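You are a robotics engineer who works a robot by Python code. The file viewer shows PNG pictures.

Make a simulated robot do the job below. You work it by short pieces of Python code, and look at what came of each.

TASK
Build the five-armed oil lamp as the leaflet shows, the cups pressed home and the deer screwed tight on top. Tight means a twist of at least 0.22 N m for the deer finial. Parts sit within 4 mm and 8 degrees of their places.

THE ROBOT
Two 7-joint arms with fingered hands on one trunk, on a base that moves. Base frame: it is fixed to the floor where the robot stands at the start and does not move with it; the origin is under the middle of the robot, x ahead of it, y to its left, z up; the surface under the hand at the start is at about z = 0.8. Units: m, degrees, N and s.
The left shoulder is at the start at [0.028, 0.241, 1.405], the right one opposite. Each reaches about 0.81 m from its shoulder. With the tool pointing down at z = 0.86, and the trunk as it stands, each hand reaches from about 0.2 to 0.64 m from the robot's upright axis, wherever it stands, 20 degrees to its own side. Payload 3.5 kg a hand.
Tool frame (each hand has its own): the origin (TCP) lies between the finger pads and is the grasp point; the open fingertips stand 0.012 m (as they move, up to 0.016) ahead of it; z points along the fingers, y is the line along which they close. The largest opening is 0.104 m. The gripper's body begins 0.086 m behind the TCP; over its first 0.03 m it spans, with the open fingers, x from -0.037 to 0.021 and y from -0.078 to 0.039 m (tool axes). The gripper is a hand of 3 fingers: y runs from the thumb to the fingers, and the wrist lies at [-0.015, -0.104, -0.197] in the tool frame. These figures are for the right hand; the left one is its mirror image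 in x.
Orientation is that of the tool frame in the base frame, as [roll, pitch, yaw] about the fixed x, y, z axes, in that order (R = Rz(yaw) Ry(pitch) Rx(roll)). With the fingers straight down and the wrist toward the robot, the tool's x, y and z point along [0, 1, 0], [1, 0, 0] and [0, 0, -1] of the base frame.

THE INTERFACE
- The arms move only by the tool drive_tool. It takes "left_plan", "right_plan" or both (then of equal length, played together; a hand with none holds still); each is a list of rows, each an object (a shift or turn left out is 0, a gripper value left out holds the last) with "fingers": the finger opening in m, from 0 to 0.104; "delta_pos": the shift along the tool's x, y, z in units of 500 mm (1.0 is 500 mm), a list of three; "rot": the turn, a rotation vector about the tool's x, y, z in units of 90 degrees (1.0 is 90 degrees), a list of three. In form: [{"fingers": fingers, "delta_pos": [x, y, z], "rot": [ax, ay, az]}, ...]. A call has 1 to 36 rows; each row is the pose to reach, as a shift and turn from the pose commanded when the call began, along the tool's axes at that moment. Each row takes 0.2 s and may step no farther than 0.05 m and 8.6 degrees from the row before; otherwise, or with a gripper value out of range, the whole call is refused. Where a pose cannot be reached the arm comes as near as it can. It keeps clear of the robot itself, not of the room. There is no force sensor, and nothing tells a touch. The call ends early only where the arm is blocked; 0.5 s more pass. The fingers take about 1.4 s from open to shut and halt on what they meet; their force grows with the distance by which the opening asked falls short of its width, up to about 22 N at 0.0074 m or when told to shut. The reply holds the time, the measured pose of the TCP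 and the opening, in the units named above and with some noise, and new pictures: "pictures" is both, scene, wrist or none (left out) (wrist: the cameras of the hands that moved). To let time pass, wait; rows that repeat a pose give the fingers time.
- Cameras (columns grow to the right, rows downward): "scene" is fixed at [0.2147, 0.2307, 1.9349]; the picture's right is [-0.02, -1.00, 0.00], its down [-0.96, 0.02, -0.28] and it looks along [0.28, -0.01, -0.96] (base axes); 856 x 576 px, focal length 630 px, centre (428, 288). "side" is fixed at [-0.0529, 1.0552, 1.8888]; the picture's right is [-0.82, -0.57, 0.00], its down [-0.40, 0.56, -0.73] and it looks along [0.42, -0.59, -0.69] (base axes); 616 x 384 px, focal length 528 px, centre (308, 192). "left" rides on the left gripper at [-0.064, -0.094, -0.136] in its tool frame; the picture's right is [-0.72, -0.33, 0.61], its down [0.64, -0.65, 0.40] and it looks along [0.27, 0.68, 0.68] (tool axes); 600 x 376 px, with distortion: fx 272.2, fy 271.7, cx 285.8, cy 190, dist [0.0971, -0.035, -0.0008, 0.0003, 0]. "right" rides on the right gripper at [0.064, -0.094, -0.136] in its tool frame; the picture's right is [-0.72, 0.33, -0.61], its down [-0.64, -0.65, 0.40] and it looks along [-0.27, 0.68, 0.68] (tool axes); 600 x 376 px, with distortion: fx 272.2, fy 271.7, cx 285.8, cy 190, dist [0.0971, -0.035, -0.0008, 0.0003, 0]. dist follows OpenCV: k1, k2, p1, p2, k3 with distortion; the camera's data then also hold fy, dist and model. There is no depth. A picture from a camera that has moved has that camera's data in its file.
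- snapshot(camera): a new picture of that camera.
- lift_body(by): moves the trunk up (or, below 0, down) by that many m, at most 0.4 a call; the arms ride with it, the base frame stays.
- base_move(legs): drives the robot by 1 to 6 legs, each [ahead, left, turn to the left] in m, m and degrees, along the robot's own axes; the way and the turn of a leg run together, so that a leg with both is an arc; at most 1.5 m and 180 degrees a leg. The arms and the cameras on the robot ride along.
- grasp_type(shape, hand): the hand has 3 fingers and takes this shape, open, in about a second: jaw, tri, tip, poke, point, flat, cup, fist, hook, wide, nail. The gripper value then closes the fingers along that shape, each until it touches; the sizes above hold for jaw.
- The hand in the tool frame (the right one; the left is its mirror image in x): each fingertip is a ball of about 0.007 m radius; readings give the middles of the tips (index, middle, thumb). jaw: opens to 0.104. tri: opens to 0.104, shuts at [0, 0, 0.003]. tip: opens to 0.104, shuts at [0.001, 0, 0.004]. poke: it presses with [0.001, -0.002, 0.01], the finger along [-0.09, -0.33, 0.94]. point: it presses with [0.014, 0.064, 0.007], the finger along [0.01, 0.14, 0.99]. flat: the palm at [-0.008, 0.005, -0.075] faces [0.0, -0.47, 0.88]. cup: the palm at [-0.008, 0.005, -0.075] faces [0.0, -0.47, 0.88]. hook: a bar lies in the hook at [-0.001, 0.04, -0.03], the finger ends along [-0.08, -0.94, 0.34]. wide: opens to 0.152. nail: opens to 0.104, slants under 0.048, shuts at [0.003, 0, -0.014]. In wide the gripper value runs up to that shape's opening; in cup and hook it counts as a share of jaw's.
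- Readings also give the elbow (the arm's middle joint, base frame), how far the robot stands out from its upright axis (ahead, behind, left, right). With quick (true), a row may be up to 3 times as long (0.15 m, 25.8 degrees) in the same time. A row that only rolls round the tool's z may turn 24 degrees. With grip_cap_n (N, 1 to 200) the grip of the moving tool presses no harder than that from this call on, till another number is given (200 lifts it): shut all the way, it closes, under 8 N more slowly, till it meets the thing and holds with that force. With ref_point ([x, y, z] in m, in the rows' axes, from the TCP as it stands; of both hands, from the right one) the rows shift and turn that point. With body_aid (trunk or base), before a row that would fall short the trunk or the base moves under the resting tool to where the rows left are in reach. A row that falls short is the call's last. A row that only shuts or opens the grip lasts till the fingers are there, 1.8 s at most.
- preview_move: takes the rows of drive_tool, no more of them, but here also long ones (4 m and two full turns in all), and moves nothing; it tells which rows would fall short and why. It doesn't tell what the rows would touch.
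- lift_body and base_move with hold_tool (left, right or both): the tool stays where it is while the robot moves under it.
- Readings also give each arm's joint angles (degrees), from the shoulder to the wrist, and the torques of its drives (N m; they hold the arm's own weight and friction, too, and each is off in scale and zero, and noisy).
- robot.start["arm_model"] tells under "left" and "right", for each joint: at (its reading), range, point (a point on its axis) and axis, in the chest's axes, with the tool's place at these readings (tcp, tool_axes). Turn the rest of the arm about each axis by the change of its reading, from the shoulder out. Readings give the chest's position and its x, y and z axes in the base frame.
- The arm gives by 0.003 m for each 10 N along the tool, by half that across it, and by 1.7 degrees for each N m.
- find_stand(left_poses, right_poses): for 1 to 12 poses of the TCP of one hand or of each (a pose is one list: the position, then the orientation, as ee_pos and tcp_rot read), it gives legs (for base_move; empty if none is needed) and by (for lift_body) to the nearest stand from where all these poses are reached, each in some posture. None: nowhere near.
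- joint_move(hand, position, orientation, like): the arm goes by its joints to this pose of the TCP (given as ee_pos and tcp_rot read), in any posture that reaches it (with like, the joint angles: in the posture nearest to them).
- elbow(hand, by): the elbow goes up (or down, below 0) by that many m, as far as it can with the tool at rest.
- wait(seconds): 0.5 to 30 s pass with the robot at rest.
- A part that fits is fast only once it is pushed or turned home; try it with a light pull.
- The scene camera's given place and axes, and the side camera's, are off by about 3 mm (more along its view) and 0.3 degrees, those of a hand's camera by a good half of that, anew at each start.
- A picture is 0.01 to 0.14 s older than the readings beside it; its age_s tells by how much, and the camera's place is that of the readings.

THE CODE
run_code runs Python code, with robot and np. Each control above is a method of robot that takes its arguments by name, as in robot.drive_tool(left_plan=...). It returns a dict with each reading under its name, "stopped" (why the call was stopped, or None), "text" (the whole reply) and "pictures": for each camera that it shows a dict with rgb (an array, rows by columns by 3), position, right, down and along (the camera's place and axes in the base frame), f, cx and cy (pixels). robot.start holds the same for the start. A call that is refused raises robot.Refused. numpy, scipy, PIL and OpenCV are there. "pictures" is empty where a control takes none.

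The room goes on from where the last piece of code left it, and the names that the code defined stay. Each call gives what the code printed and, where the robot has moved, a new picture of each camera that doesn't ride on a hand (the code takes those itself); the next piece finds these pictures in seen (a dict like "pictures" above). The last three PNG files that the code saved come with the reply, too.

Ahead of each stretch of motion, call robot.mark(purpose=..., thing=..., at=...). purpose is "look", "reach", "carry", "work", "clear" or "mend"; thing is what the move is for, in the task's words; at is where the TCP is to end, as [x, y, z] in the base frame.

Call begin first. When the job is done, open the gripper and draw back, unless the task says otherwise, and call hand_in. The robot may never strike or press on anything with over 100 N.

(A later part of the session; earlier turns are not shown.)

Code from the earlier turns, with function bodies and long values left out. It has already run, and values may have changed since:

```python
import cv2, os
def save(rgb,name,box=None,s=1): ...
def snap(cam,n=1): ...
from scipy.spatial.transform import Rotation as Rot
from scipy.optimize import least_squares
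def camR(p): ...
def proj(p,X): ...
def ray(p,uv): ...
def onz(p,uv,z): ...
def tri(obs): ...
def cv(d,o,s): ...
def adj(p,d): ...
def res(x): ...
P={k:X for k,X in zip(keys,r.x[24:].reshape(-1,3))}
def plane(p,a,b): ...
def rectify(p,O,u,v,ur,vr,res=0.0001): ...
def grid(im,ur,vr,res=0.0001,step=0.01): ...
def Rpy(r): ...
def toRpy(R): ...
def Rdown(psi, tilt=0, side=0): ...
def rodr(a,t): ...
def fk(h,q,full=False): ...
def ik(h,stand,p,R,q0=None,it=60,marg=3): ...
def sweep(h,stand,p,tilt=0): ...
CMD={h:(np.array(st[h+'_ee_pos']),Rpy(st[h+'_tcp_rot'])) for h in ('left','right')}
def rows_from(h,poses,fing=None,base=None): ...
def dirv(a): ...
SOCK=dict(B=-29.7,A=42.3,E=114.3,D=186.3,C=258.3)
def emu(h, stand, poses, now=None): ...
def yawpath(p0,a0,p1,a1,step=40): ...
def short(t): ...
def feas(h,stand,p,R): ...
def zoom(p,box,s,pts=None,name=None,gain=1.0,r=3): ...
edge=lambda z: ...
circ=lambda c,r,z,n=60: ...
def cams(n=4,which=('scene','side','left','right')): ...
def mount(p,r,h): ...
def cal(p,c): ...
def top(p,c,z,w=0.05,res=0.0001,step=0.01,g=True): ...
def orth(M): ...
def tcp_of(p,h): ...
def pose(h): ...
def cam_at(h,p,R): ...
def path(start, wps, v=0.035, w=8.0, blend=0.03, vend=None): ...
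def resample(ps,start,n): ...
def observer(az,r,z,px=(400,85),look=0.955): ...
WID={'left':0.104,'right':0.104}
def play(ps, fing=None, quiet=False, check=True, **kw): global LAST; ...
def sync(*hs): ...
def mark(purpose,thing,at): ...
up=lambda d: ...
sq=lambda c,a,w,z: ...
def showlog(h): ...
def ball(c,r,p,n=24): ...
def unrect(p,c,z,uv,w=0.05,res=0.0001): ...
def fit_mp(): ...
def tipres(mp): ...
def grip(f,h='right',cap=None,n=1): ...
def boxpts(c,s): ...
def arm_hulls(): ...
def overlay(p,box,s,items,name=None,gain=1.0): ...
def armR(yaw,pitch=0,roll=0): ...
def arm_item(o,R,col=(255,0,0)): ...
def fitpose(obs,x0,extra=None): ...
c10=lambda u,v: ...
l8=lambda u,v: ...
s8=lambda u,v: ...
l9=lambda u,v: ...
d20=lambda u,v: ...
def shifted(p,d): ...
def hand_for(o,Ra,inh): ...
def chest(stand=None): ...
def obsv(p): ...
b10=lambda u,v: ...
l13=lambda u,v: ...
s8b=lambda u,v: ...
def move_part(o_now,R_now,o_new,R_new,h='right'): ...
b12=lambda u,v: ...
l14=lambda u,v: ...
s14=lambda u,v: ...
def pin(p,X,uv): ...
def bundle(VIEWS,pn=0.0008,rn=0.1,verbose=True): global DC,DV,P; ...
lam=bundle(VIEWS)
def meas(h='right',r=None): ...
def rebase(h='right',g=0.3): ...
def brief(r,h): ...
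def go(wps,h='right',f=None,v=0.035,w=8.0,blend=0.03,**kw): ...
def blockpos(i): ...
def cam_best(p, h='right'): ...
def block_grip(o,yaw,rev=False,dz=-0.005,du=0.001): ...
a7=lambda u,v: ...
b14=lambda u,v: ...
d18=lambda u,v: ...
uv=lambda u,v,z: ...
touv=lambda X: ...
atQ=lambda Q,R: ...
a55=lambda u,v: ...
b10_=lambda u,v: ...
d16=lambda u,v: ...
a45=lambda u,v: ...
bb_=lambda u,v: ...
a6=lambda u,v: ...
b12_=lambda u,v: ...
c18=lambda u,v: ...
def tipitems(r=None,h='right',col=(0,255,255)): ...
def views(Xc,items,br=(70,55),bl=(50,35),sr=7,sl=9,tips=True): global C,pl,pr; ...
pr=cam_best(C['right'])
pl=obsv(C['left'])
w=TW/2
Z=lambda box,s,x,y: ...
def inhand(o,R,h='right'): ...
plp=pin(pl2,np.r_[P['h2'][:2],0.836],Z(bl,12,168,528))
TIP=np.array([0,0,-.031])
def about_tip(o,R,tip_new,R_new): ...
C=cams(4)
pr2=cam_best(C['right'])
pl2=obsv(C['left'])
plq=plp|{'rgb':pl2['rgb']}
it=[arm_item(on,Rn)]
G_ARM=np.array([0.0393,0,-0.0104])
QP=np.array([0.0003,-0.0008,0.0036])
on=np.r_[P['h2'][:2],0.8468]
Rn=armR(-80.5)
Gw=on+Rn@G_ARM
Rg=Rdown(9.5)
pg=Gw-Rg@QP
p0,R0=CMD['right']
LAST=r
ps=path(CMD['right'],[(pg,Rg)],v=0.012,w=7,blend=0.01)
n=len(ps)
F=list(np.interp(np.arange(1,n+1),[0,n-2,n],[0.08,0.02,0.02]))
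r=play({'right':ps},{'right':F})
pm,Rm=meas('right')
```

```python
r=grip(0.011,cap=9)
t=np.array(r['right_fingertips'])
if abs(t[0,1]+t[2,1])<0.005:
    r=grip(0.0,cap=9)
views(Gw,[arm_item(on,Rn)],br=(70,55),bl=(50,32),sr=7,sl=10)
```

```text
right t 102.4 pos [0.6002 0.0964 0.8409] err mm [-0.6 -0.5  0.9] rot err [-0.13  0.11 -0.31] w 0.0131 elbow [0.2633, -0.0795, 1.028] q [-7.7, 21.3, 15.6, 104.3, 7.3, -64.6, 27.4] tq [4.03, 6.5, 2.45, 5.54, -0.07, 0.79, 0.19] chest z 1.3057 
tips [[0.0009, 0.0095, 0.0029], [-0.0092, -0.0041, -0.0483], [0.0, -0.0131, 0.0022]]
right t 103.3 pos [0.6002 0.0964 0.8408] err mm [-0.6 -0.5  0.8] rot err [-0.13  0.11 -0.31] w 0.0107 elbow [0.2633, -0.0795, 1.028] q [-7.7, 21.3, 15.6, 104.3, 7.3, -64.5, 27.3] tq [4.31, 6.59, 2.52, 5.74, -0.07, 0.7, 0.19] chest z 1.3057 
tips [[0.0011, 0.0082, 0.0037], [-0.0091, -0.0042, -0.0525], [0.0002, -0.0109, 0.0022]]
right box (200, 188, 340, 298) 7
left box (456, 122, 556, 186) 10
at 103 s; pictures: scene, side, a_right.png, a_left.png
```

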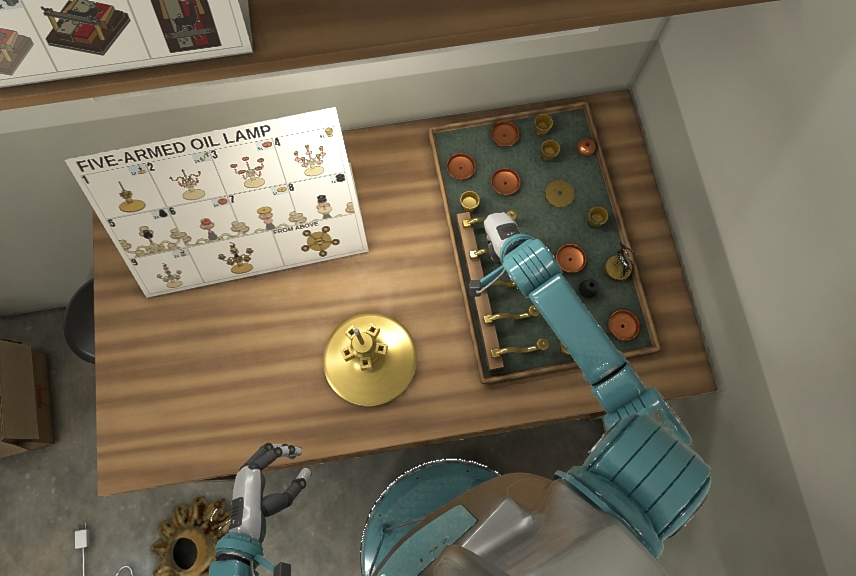

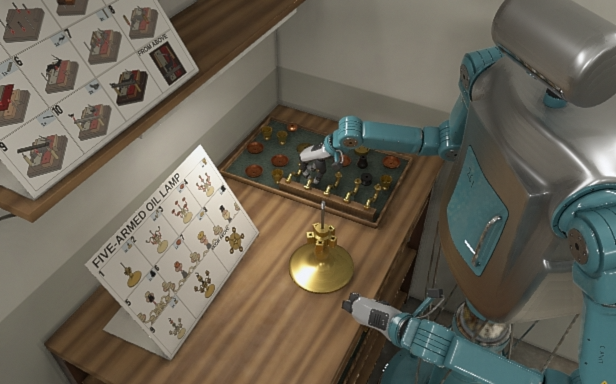

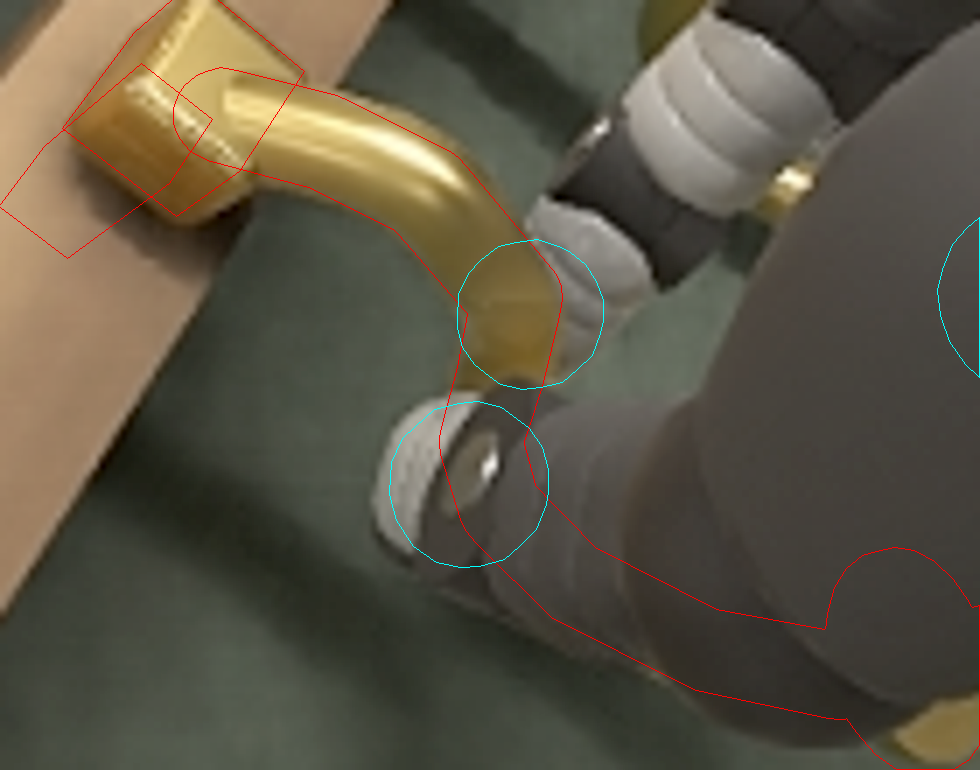

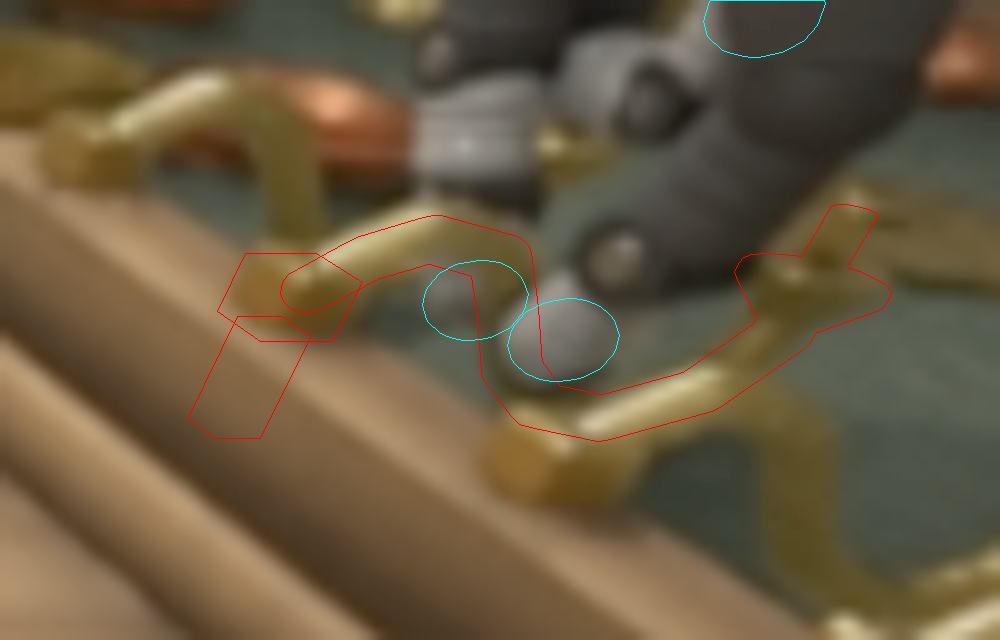

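```python
p0,R0=CMD['right']; ps=[(p0+up(d),R0) for d in (0.003,0.007,0.012)]
mark('carry','arm',p0+up(0.03))
r=play({'right':ps},check=False); print(r['right_fingertips'])
views(Gw+up(0.012),[arm_item(on+up(0.013),Rn)],br=(80,65),bl=(50,32),sr=6,sl=10)
```

```text
right t 104.4 pos [0.6005 0.0972 0.8524] err mm [-0.3  0.4  0.4] rot err [-0.19  0.14 -0.3 ] w 0.0106 elbow [0.2648, -0.084, 1.026] q [-7.7, 21.7, 16.1, 106.2, 7.8, -66.6, 27.3] tq [4.43, 7.34, 2.77, 6.03, 0.02, 0.62, 0.15] chest z 1.3057 
[[0.0011, 0.0082, 0.0037], [-0.0076, -0.0024, -0.0581], [0.0002, -0.0109, 0.0022]]
right box (191, 179, 351, 309) 6
left box (460, 116, 560, 180) 10
at 104 s; pictures: scene, side, a_right.png, a_left.png
```

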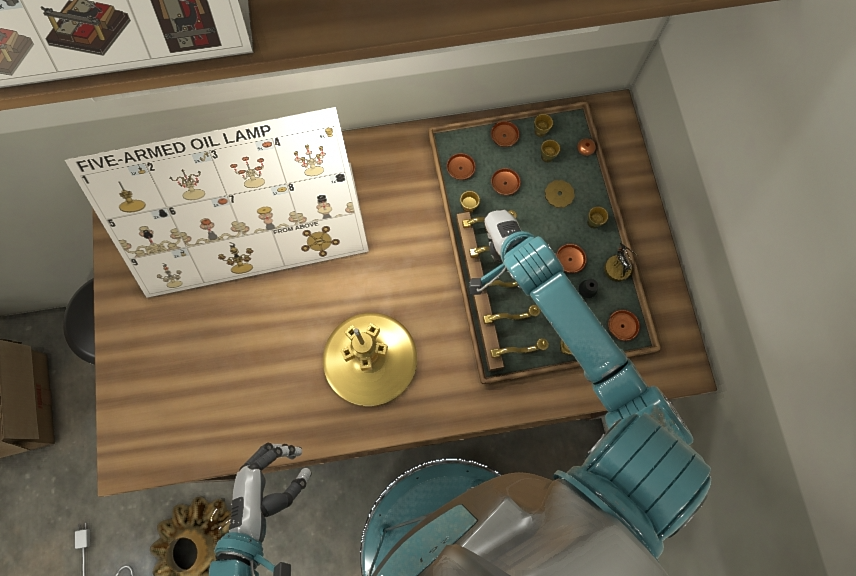

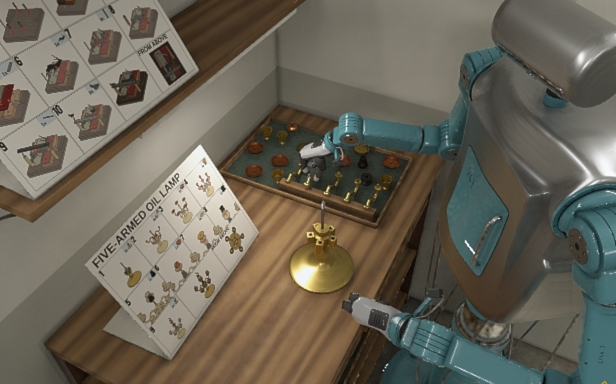

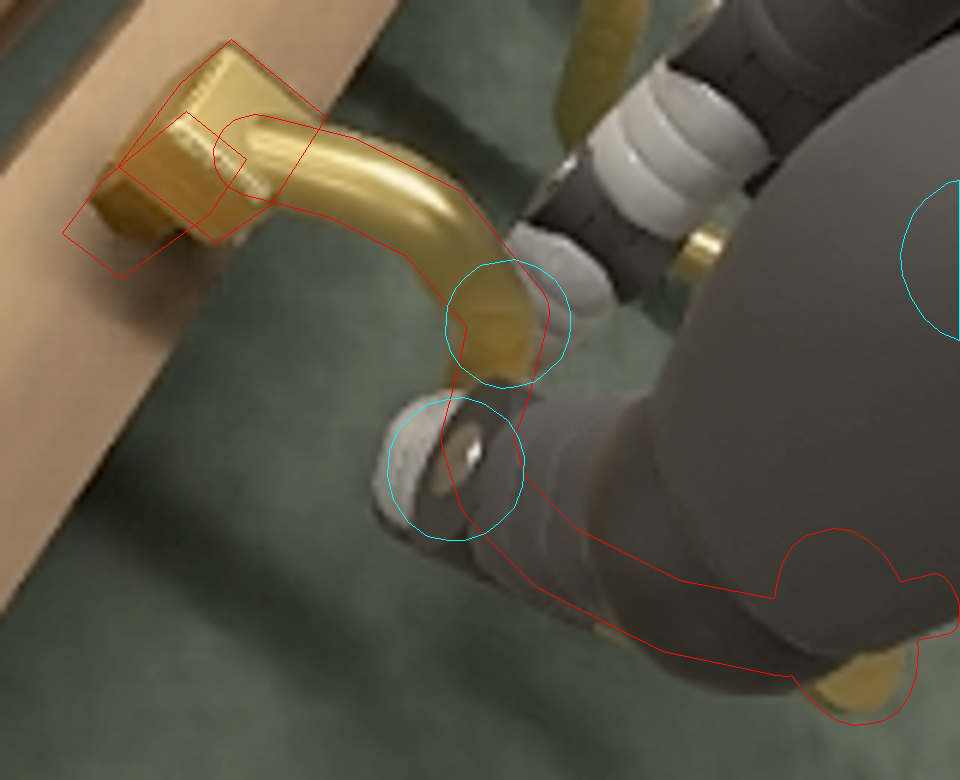

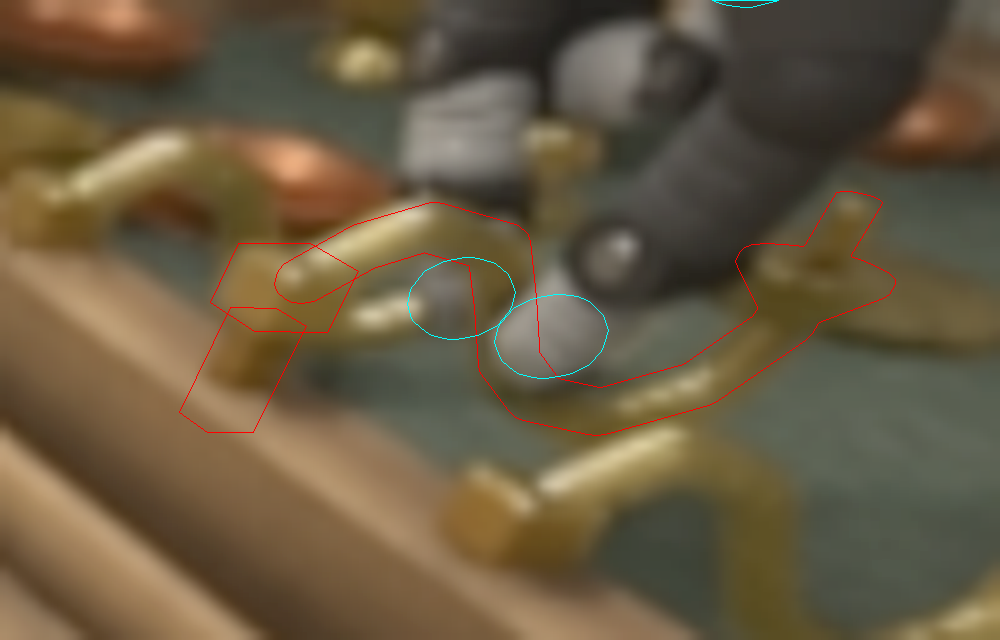

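```python
p0,R0=CMD['right']; ps=[(p0+up(d),R0) for d in (0.005,0.010,0.016)]
r=play({'right':ps},check=False); print(r['right_fingertips'])
views(Gw+up(0.028),[arm_item(on+up(0.0285),Rn)],br=(80,65),bl=(50,32),sr=7,sl=11)
```

```text
right t 105.3 pos [0.6003 0.0964 0.8671] err mm [-0.5 -0.5 -0.9] rot err [-0.08  0.03 -0.28] w 0.0106 elbow [0.2686, -0.0845, 1.0302] q [-7.7, 22.3, 16.7, 109.0, 8.6, -69.6, 27.3] tq [4.74, 7.39, 2.7, 5.75, 0.02, 0.61, 0.15] chest z 1.3057 
[[0.0011, 0.0082, 0.0037], [-0.0076, -0.0024, -0.0581], [0.0002, -0.0109, 0.0022]]
right box (192, 177, 352, 307) 7
left box (465, 107, 565, 171) 11
at 105 s; pictures: scene, side, a_right.png, a_left.png
```

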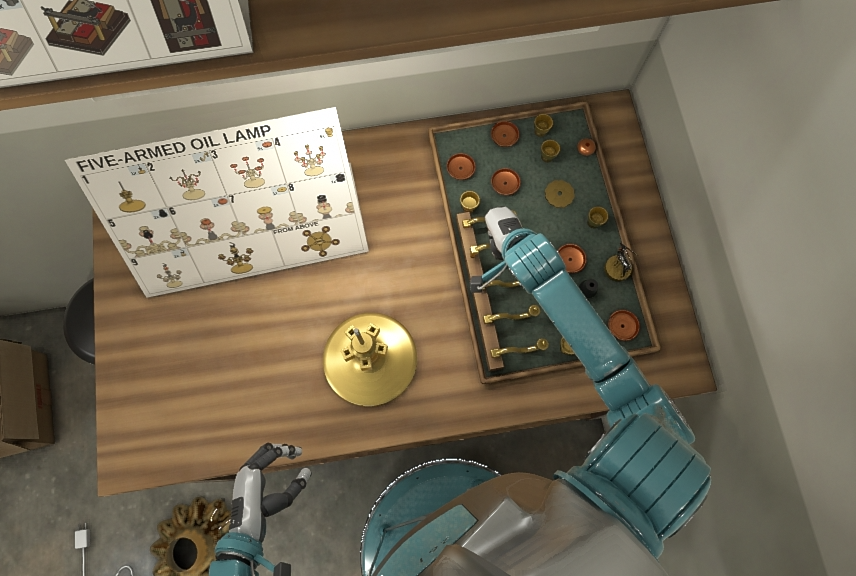

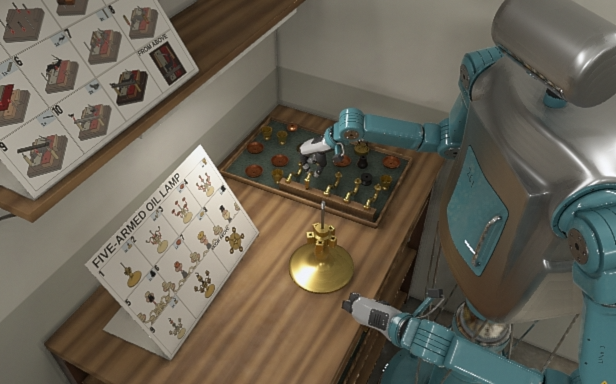

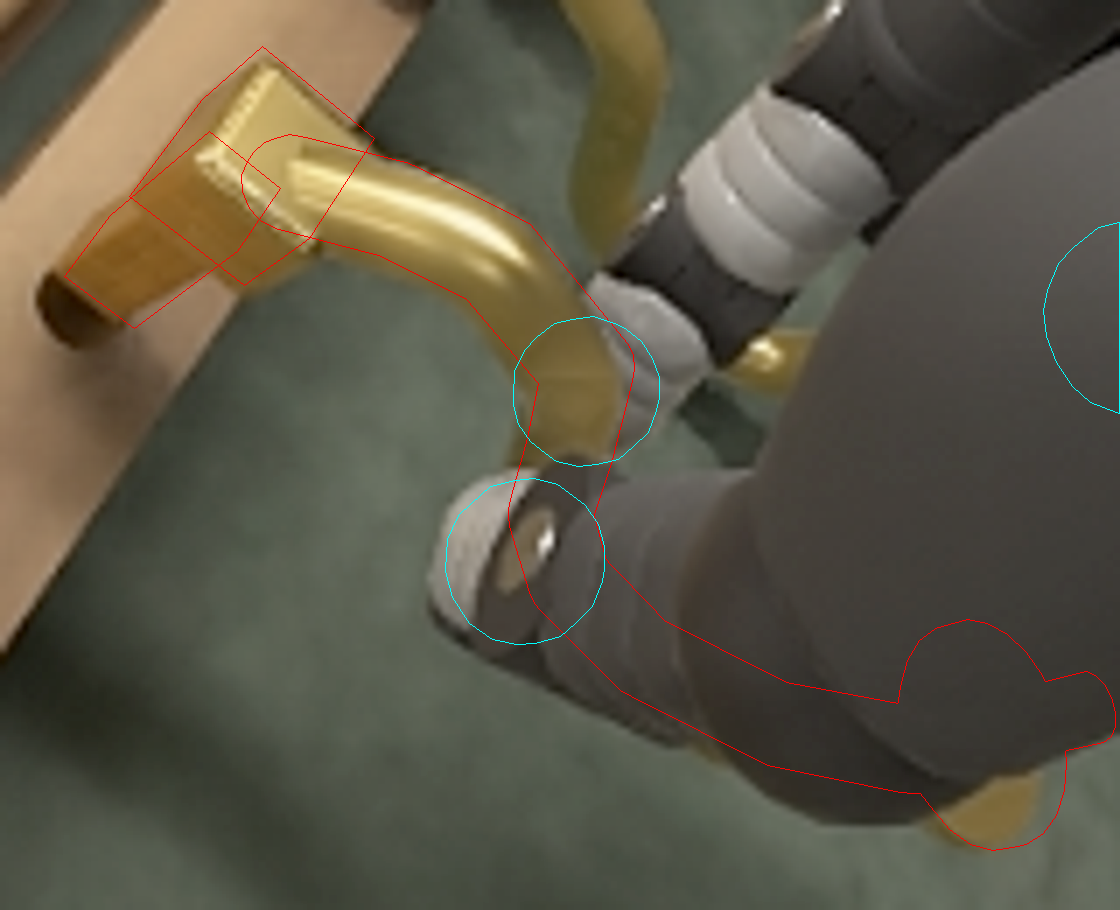

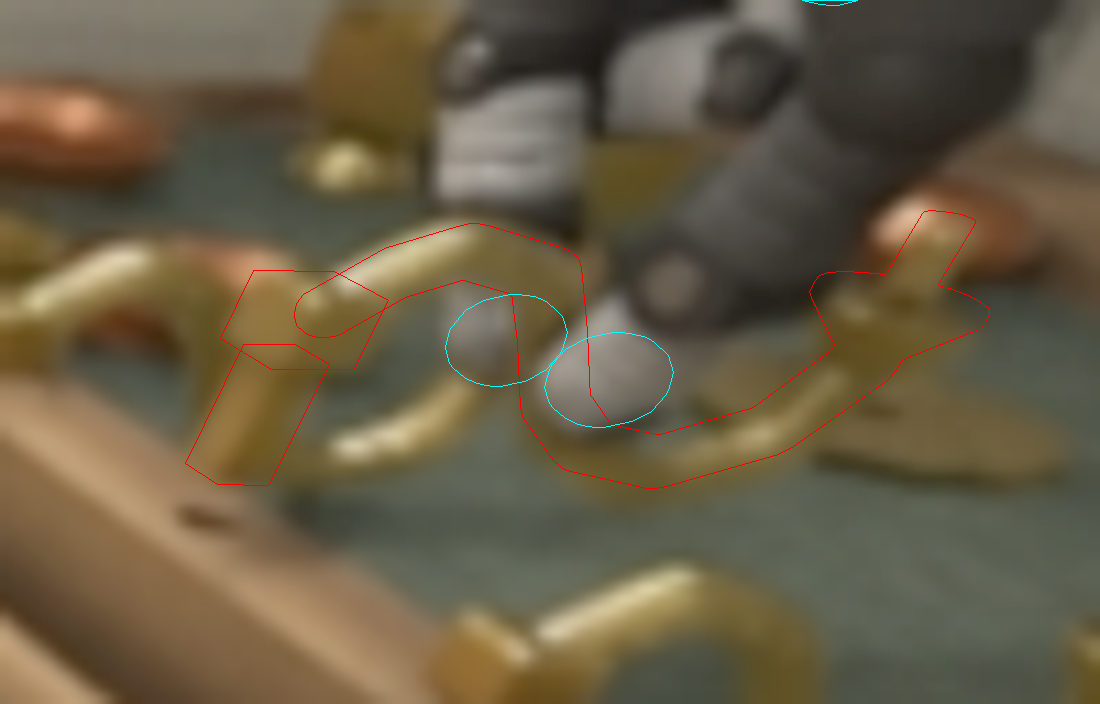

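```python
br=(192,177); bl=(465,107)
obs=[(pr,(-w,-w,-.031),Z(br,7,60,268),.5),(pr,(w,-w,-.031),Z(br,7,122,325),.5),
(pr,(-.0056,-.0056,-.0003),Z(br,7,203,152),.6),(pr,(-.0056,.0056,-.0003),Z(br,7,268,64),.6),(pr,(.0056,-.0056,-.0003),Z(br,7,310,243),.6),
(pl,(.086,0,.011),Z(bl,11,940,230),.6),(pl,(0,0,-.031),Z(bl,11,228,470),.8)]
def prior_pinch(x):
    pm,Rm=PM; t=np.array(LAST['right_fingertips']); c=pm+Rm@((t[0]+t[2])/2); a=armR(*x[3:6]).T@(c-x[:3])
    return (a-G_ARM)/np.array([.001,.0007,.001])
PM=meas('right')
Xa,f=fitpose(obs,np.r_[on+up(0.0285),-80.5,1,0],prior_pinch); print(Xa,f.round(1))
oa,Ra=Xa[:3],armR(*Xa[3:6]); INH=inhand(oa,Ra); print(INH)
print(lam,SOCK)
LA=np.array([lam[0],lam[1],0.]); ZS=lam[2]; RS=lam[3]
ANG=dict(B=-29.9,A=42.1,E=114.1,D=186.1,C=258.1)
def sock(a,h=0,r=None): return LA+(RS if r is None else r)*dirv(a)+up(ZS+h)
print(dirv(42.1),sock(42.1))
def hp(o,yaw,pitch=0,roll=0): return move_part(oa,Ra,o,armR(yaw,pitch,roll))
wps=[hp(oa+up(0.05),-75,1),hp(sock(-18,0.047,0.125),-22,0),hp(sock(34,0.047,0.062),32,0),hp(sock(42.1,0.040,0.032),42.1,0),hp(sock(42.1,0.037),42.1,0)]
ps=path(CMD['right'],wps,v=0.028,w=7,blend=0.025); print(len(ps))
print(robot.preview_move(right_plan=rows_from('right',ps))['text'])
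```

```text
[  0.5923   0.1351   0.8767 -79.6247   2.8448   0.7335] [-1.   0.8  1.1 -0.3 -0.4  0.4  0.1 -1.2  0.2  0.1  0.7  1.  -0.  -0.2  0.2 -0.9 -0.2]
(array([ 0.0395, -0.0017, -0.0097]), array([[-0.9985,  0.0195, -0.0512],
       [ 0.0202,  0.9997, -0.0125],
       [ 0.051 , -0.0136, -0.9986]]))
[ 0.4139  0.3275  0.9292  0.0292 -0.0039] {'B': -29.7, 'A': 42.3, 'E': 114.3, 'D': 186.3, 'C': 258.3}
[0.742  0.6704 0.    ] [0.4356 0.347  0.9292]
21
every row is in reach
right fingertips at the last pose, as now bent (base frame): [[0.46, 0.38, 0.957], [0.471, 0.376, 1.018], [0.473, 0.366, 0.958]]
at 105 s; pictures: scene, side
```

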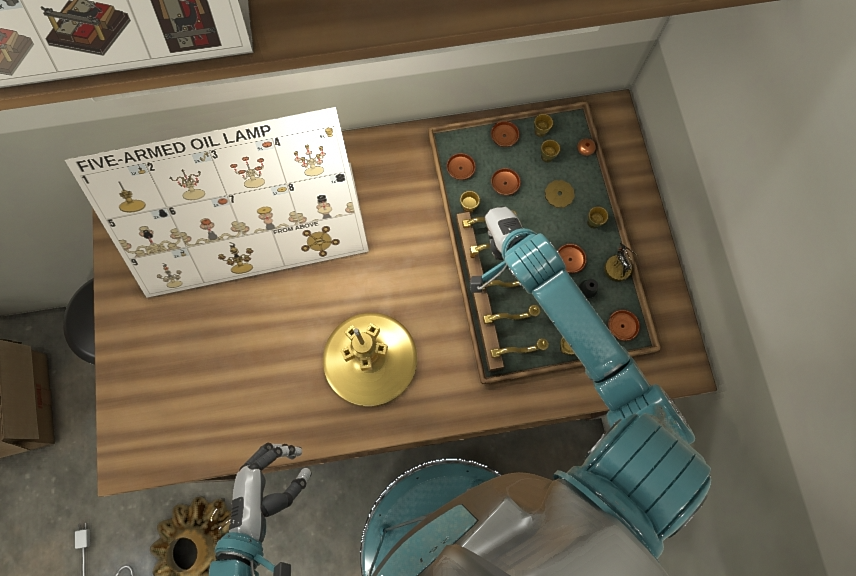

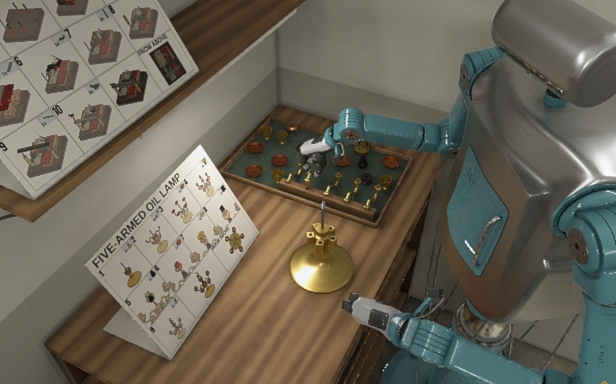

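```python
wps=[hp(oa+up(0.05),-75,1),hp(sock(-18,0.050,0.125),-22,0),hp(sock(34,0.048,0.062),32,0),hp(sock(42.1,0.040),42.1,0)]
mark('carry','arm',wps[-1][0])
r=go(wps,v=0.028,w=7,blend=0.025); print(r['right_fingertips'])
def sockitems(col=(0,255,0),hw=0.0045):
    H=[]
    for a in ANG.values():
        R=armR(a); H.append(sock(a)+np.array([[-hw,-hw,0],[hw,-hw,0],[hw,hw,0],[-hw,hw,0]])@R.T)
    H.append(circ(LA[:2],0.0163,0.949,32))
    return [(col,H,len(H))]
pm,Rm=meas('right'); oa=pm+Rm@INH[0]; Ra=Rm@INH[1]
views(sock(42.1,0.012),[arm_item(oa,Ra)]+sockitems(),br=(60,45),bl=(45,32),sr=10,sl=12,tips=False)
```

```text
right t 109.8 pos [0.4647 0.3721 0.9637] err mm [ 0.7 -2.5  1.2] rot err [ 0.34  0.2  -0.25] w 0.0106 elbow [0.4198, 0.0554, 1.0954] q [38.6, 26.6, -27.4, 88.5, 69.5, -88.1, -59.3] tq [11.81, 2.67, 3.55, 4.51, 0.62, 0.31, 0.16] chest z 1.3055 
[[0.0011, 0.0082, 0.0037], [-0.0076, -0.0024, -0.0581], [0.0002, -0.0109, 0.0022]]
right box (152, 169, 272, 259) 10
left box (340, 84, 430, 148) 12
at 110 s; pictures: scene, side, a_right.png, a_left.png
```

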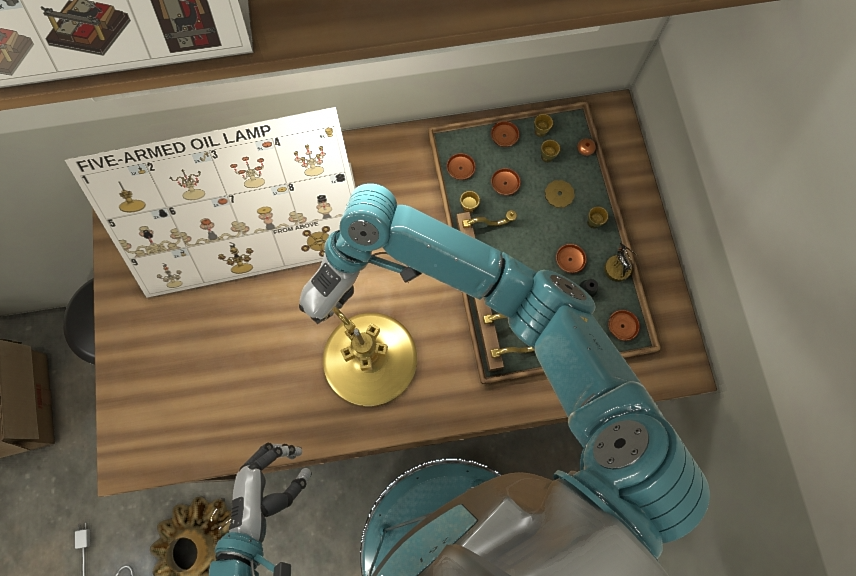

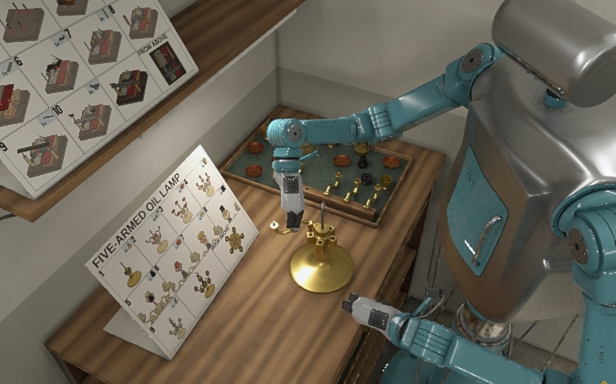

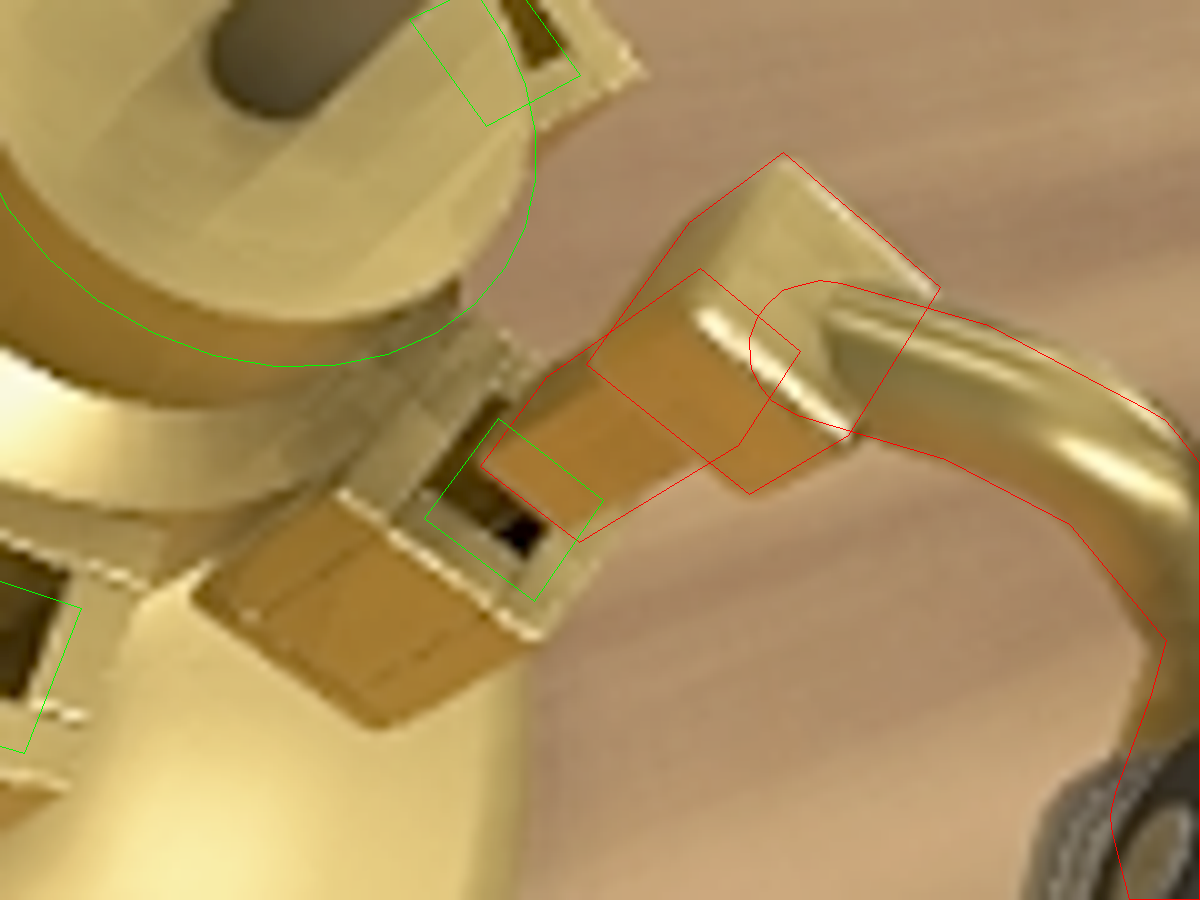

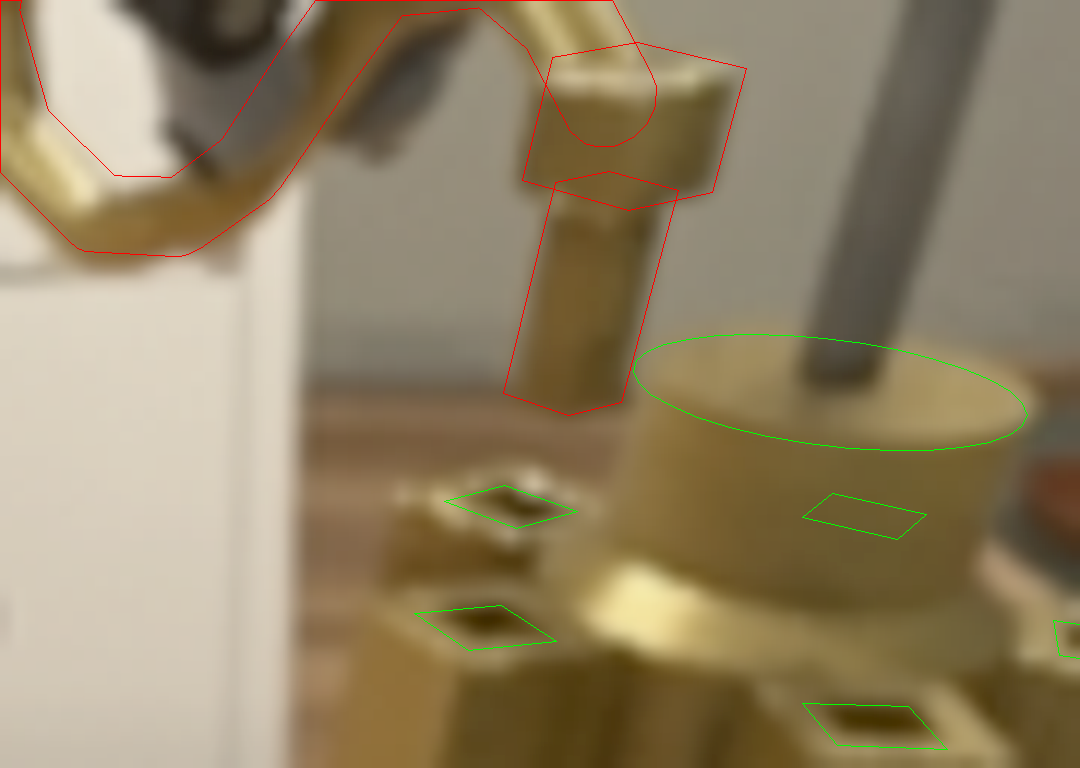

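```python
from scipy.ndimage import map_coordinates, gaussian_filter1d
def edge_obs(p,A,B,R=2.0,n=9,trim=0.15):
    a,b=proj(p,np.array([A,B])); d=(b-a)/np.linalg.norm(b-a); nn=np.array([-d[1],d[0]])
    ts=np.linspace(trim,1-trim,n); ss=np.arange(-R-2,R+2.01,0.1)
    U=a+(b-a)*ts[:,None,None]+nn*ss[None,:,None]
    im=p['rgb'].astype(float)
    x0,y0=np.maximum(0,U.reshape(-1,2).min(0).astype(int)-6); x1,y1=U.reshape(-1,2).max(0).astype(int)+7
    pro=np.stack([map_coordinates(im[y0:y1,x0:x1,c],[U[...,1]-0.5-y0,U[...,0]-0.5-x0],order=3,mode='nearest').mean(0) for c in range(3)],1)
    g=np.linalg.norm(gaussian_filter1d(pro,4,axis=0,order=1),axis=1)*10
    pk=[i for i in range(1,len(g)-1) if g[i]>=g[i-1] and g[i]>g[i+1] and abs(ss[i])<=R]
    if not pk: return None
    i=max(pk,key=lambda i:g[i]*np.exp(-0.5*(ss[i]/R)**2)); s=ss[i]+0.1*0.5*(g[i-1]-g[i+1])/(g[i-1]-2*g[i]+g[i+1])
    return dict(c=(a+b)/2+nn*s,n=nn,s=s,g=g[i],a=a+nn*s,b=b+nn*s)
def draw_edges(im,box,s,E,col=(255,0,255)):
    for e in E:
        if e: cv2.line(im,tuple(np.round((e['a']-box[:2])*s).astype(int)),tuple(np.round((e['b']-box[:2])*s).astype(int)),col,1)
    return im
def sockseg(a,hw):
    R=armR(a); c=sock(a)+np.array([[-hw,-hw,0],[hw,-hw,0],[hw,hw,0],[-hw,hw,0]])@R.T
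    return dict(vm=(c[0],c[1]),out=(c[1],c[2]),vp=(c[2],c[3]),inn=(c[3],c[0]))
C=cams(12,('left','right')); pr=cam_best(C['right']); pl=obsv(C['left'])
prp=pin(pr,sock(42.1),Z((152,169),10,511,479.5)); print(prp['position']-pr['position'])
box=(175,185,255,250)
im=overlay(prp,box,14,sockitems(hw=0.00425)+sockitems(hw=0.00825)[:1],gain=1.2); save(im,'a_right.png')
zoom(prp,box,14,name='a_right2.png',gain=1.2)
zoom(pl,(365,84,405,140),18,name='a_left.png',gain=1.2);
```

```text
[ 0.002   0.0001 -0.0004]
at 110 s; pictures: a_right.png, a_right2.png, a_left.png
```

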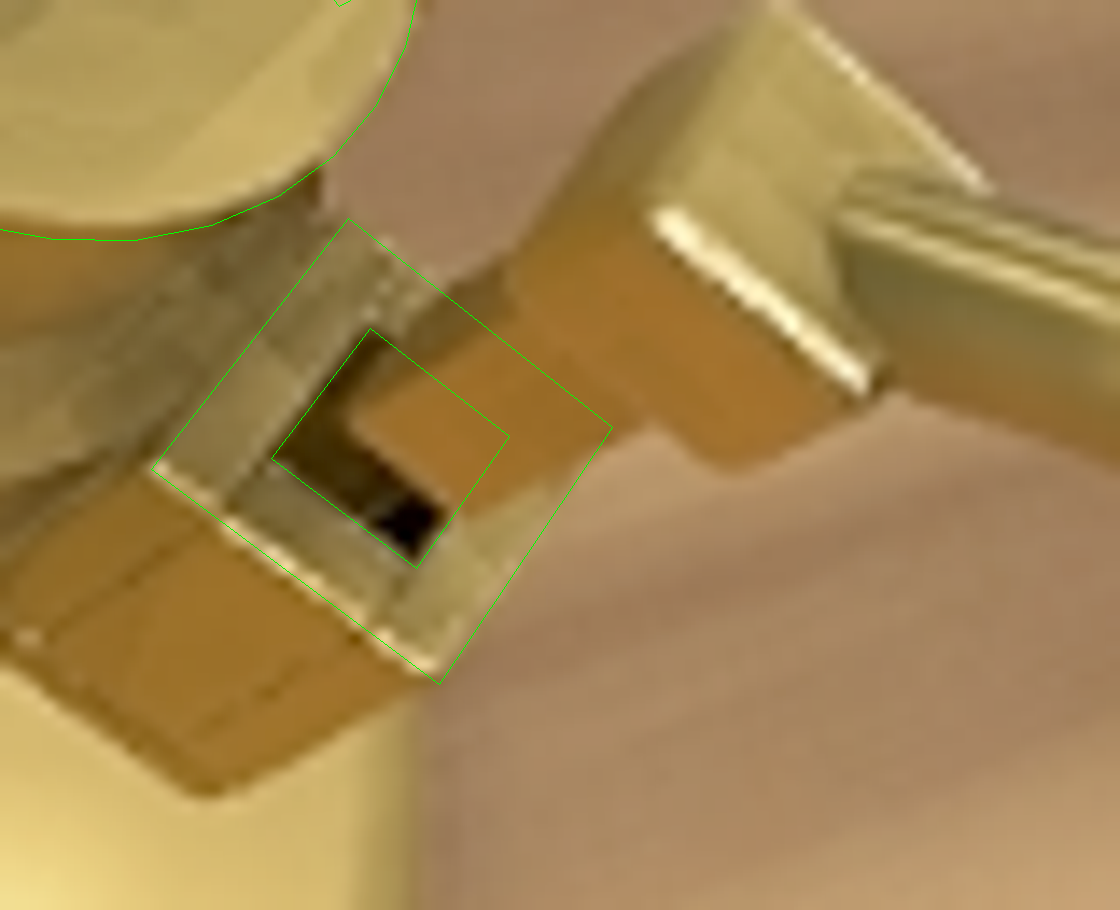

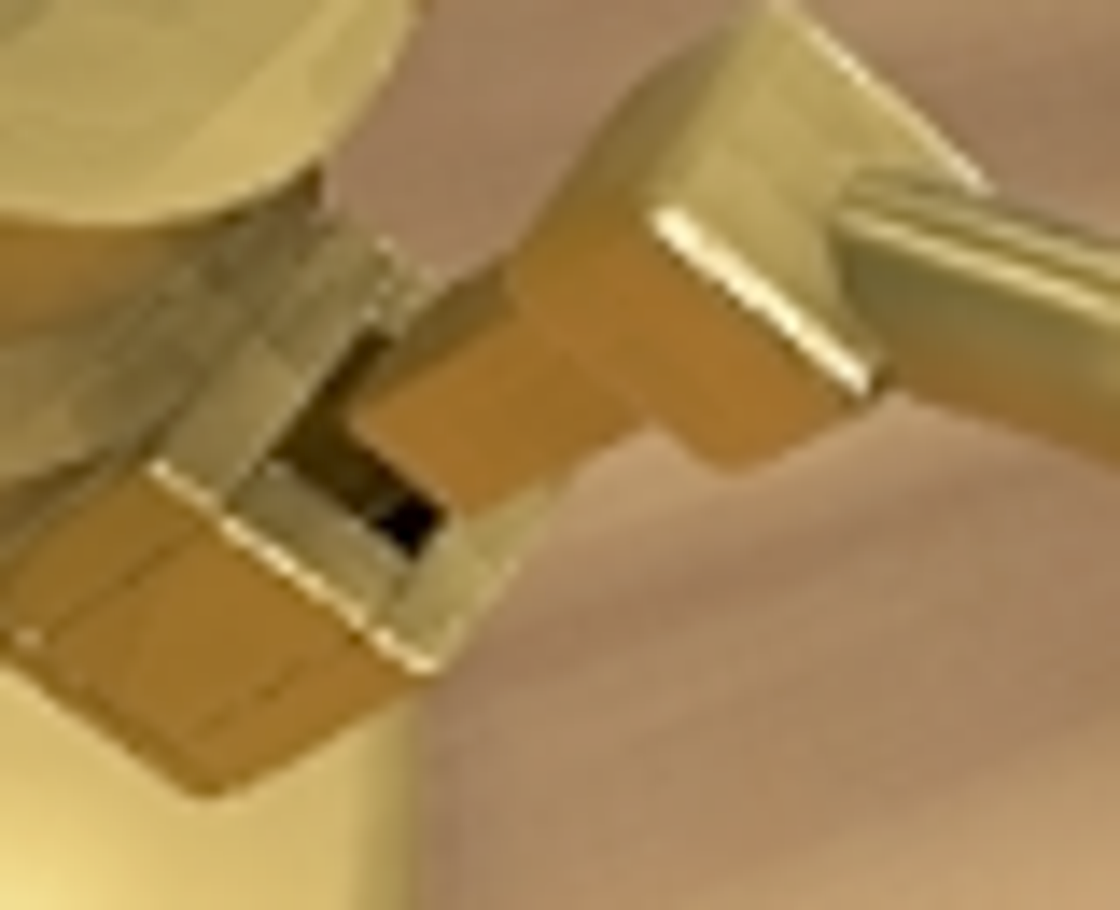

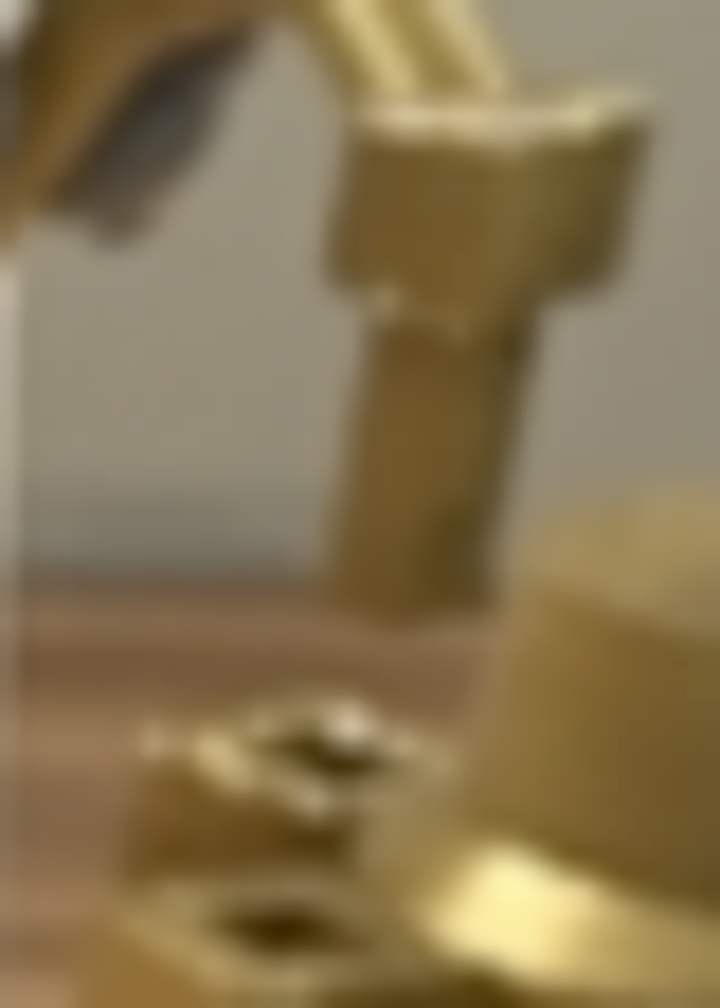

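```python
def armsegs(w=w,b=0.006):
    S={}
    for nm,(sx,sy) in dict(mm=(-1,-1),pm=(1,-1),pp=(1,1),mp=(-1,1)).items():
        S['t'+nm]=((sx*w,sy*w,-.031),(sx*w,sy*w,-.021)); S['T'+nm]=((sx*w,sy*w,-.030),(sx*w,sy*w,-.013))
        S['b'+nm]=((sx*(b-.0003),sy*(b-.0003),-.0105),(sx*(b-.0003),sy*(b-.0003),-.0005))
    S['tvm']=((-w,-w,-.031),(w*.6,-w,-.031)); S['tvp']=((-w,w,-.031),(w,w,-.031)); S['tin']=((-w,-w,-.031),(-w,w*.3,-.031)); S['tout']=((w,-w,-.031),(w,w,-.031))
    S['bvp']=((-b,b-.0002,-.0002),(b,b-.0002,-.0002)); S['bvm']=((-b,-b+.0002,-.0002),(b,-b+.0002,-.0002))
    return S
def part(seg,a,b): A,B=np.array(seg[0]),np.array(seg[1]); return A+(B-A)*a,A+(B-A)*b
def relfit(a,prp,o0,yaw0,redges,sedges,ledges,lpts=(),hw0=0.0042,pl=None,INH=None,sp=0.0008,show=None):
    # returns arm pose (world) given the lamp fixed; right camera may shift
    x=np.r_[o0,yaw0,0,0,0,0,0,hw0,w] if np.ndim(yaw0)==0 else np.r_[o0,yaw0,0,0,0,hw0,w]
    pm,Rm=PM
    for it in range(3):
        q=shifted(prp,x[6:9]); R=armR(*x[3:6]); S=armsegs(x[10]); E=[]
        for k in redges: E.append(('r',k,edge_obs(q,*(x[:3]+np.array(S[k])@R.T),R=1.8 if it==0 else 1.2),0.25))
        for k,(s0,s1) in sedges.items(): E.append(('s',k,edge_obs(q,*part(sockseg(a,x[9])[k],s0,s1),R=1.8 if it==0 else 1.2),0.15))
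        for k in ledges: E.append(('l',k,edge_obs(pl,*(x[:3]+np.array(S[k])@R.T),R=2 if it==0 else 1.5),0.3))
        E=[e for e in E if e[2]]
        def res(x):
            q=shifted(prp,x[6:9]); R=armR(*x[3:6]); S=armsegs(x[10]); r=[]
            for t,k,e,sg in E:
                X=np.mean(part(sockseg(a,x[9])[k],*sedges[k]),0) if t=='s' else x[:3]+R@np.mean(S[k],0)
                r.append((proj(pl if t=='l' else q,X)[0]-e['c'])@e['n']/sg)
            for p_,X,uv_,sg in lpts: r+=list((proj(q if p_=='r' else (pl if p_=='l' else p_),x[:3]+R@np.array(X))[0]-uv_)/sg)
            dcam=q['position']-PR0
            r+=list(dcam/0.0012)+[(x[9]-hw0)/.0003,(x[10]-w)/.0002]
            g=pm+dcam+Rm@(INH[0]+INH[1]@G_ARM); r+=list((x[:3]+R@G_ARM-g)/sp)
            r+=list(np.degrees(Rot.from_matrix((Rm@INH[1]).T@R).as_rotvec())/1.5)
            return np.array(r)
        s=least_squares(res,x,x_scale=[.001]*3+[1]*3+[.001]*5); x=s.x
    cov=np.linalg.inv(s.jac.T@s.jac); R=armR(*x[3:6]); tip=x[:3]+R@TIP
    d=armR(a).T@(tip-sock(a))*1000
    print('tip u,v,h mm',d.round(2),'dyaw %.1f pitch %.1f roll %.1f'%((x[3]-a+180)%360-180,x[4],x[5]),'hole %.2f tenon %.2f'%(x[9]*2000,x[10]*2000))
    print({t+k:round(float(f),1) for (t,k,e,sg),f in zip(E,s.fun)},'rest',s.fun[len(E):].round(1))
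    if show:
        q=shifted(prp,x[6:9]); it=[arm_item(x[:3],R)]+sockitems(hw=x[9])
        c=proj(q,sock(a,0.01))[0]; box=(int(c[0]-40),int(c[1]-35),int(c[0]+45),int(c[1]+35))
        A=draw_edges(overlay(q,box,11,it,gain=1.2),box,11,[e for t,k,e,sg in E if t!='l'],(0,0,255))
        c=proj(pl,sock(a,0.017))[0]; box2=(int(c[0]-22),int(c[1]-27),int(c[0]+22),int(c[1]+28))
        B=draw_edges(overlay(pl,box2,14,it,gain=1.2),box2,14,[e for t,k,e,sg in E if t=='l'],(0,0,255))
        save(np.hstack([A,B]),show); print(box,box2)
    return x[:3],R,x
PM=meas('right'); PR0=pr['position']
o0=PM[0]+PM[1]@INH[0]+(prp['position']-PR0)
RE=['tvm','tpm','tmm','bvp','bpm']; SE=dict(vm=(0.05,0.95),inn=(0.1,0.9),out=(0,0.35))
oa,Ra,x=relfit(42.1,prp,o0,42.1,RE,SE,['Tpp','Tmm','bpp','bmm'],[('l',(0,0,-.031),Z((365,84),18,405,607),0.5)],pl=pl,INH=INH,show='a_fit.png')
```

```text
tip u,v,h mm [-0.52 -3.3  10.39] dyaw -0.1 pitch 0.8 roll -1.4 hole 8.52 tenon 7.27
{'rtvm': -0.0, 'rtpm': 0.4, 'rtmm': -0.6, 'rbvp': 0.1, 'rbpm': 0.0, 'svm': 0.0, 'sinn': -0.2, 'sout': 0.1, 'lTpp': -0.3, 'lTmm': -0.2, 'lbpp': 2.8, 'lbmm': -2.0} rest [-1.1 -0.9  1.8  0.3 -0.8  0.2 -1.3 -0.4 -0.5 -0.5 -1.2  0.6 -0.1]
(169, 176, 254, 246) (364, 84, 408, 139)
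at 110 s; pictures: a_fit.png
```

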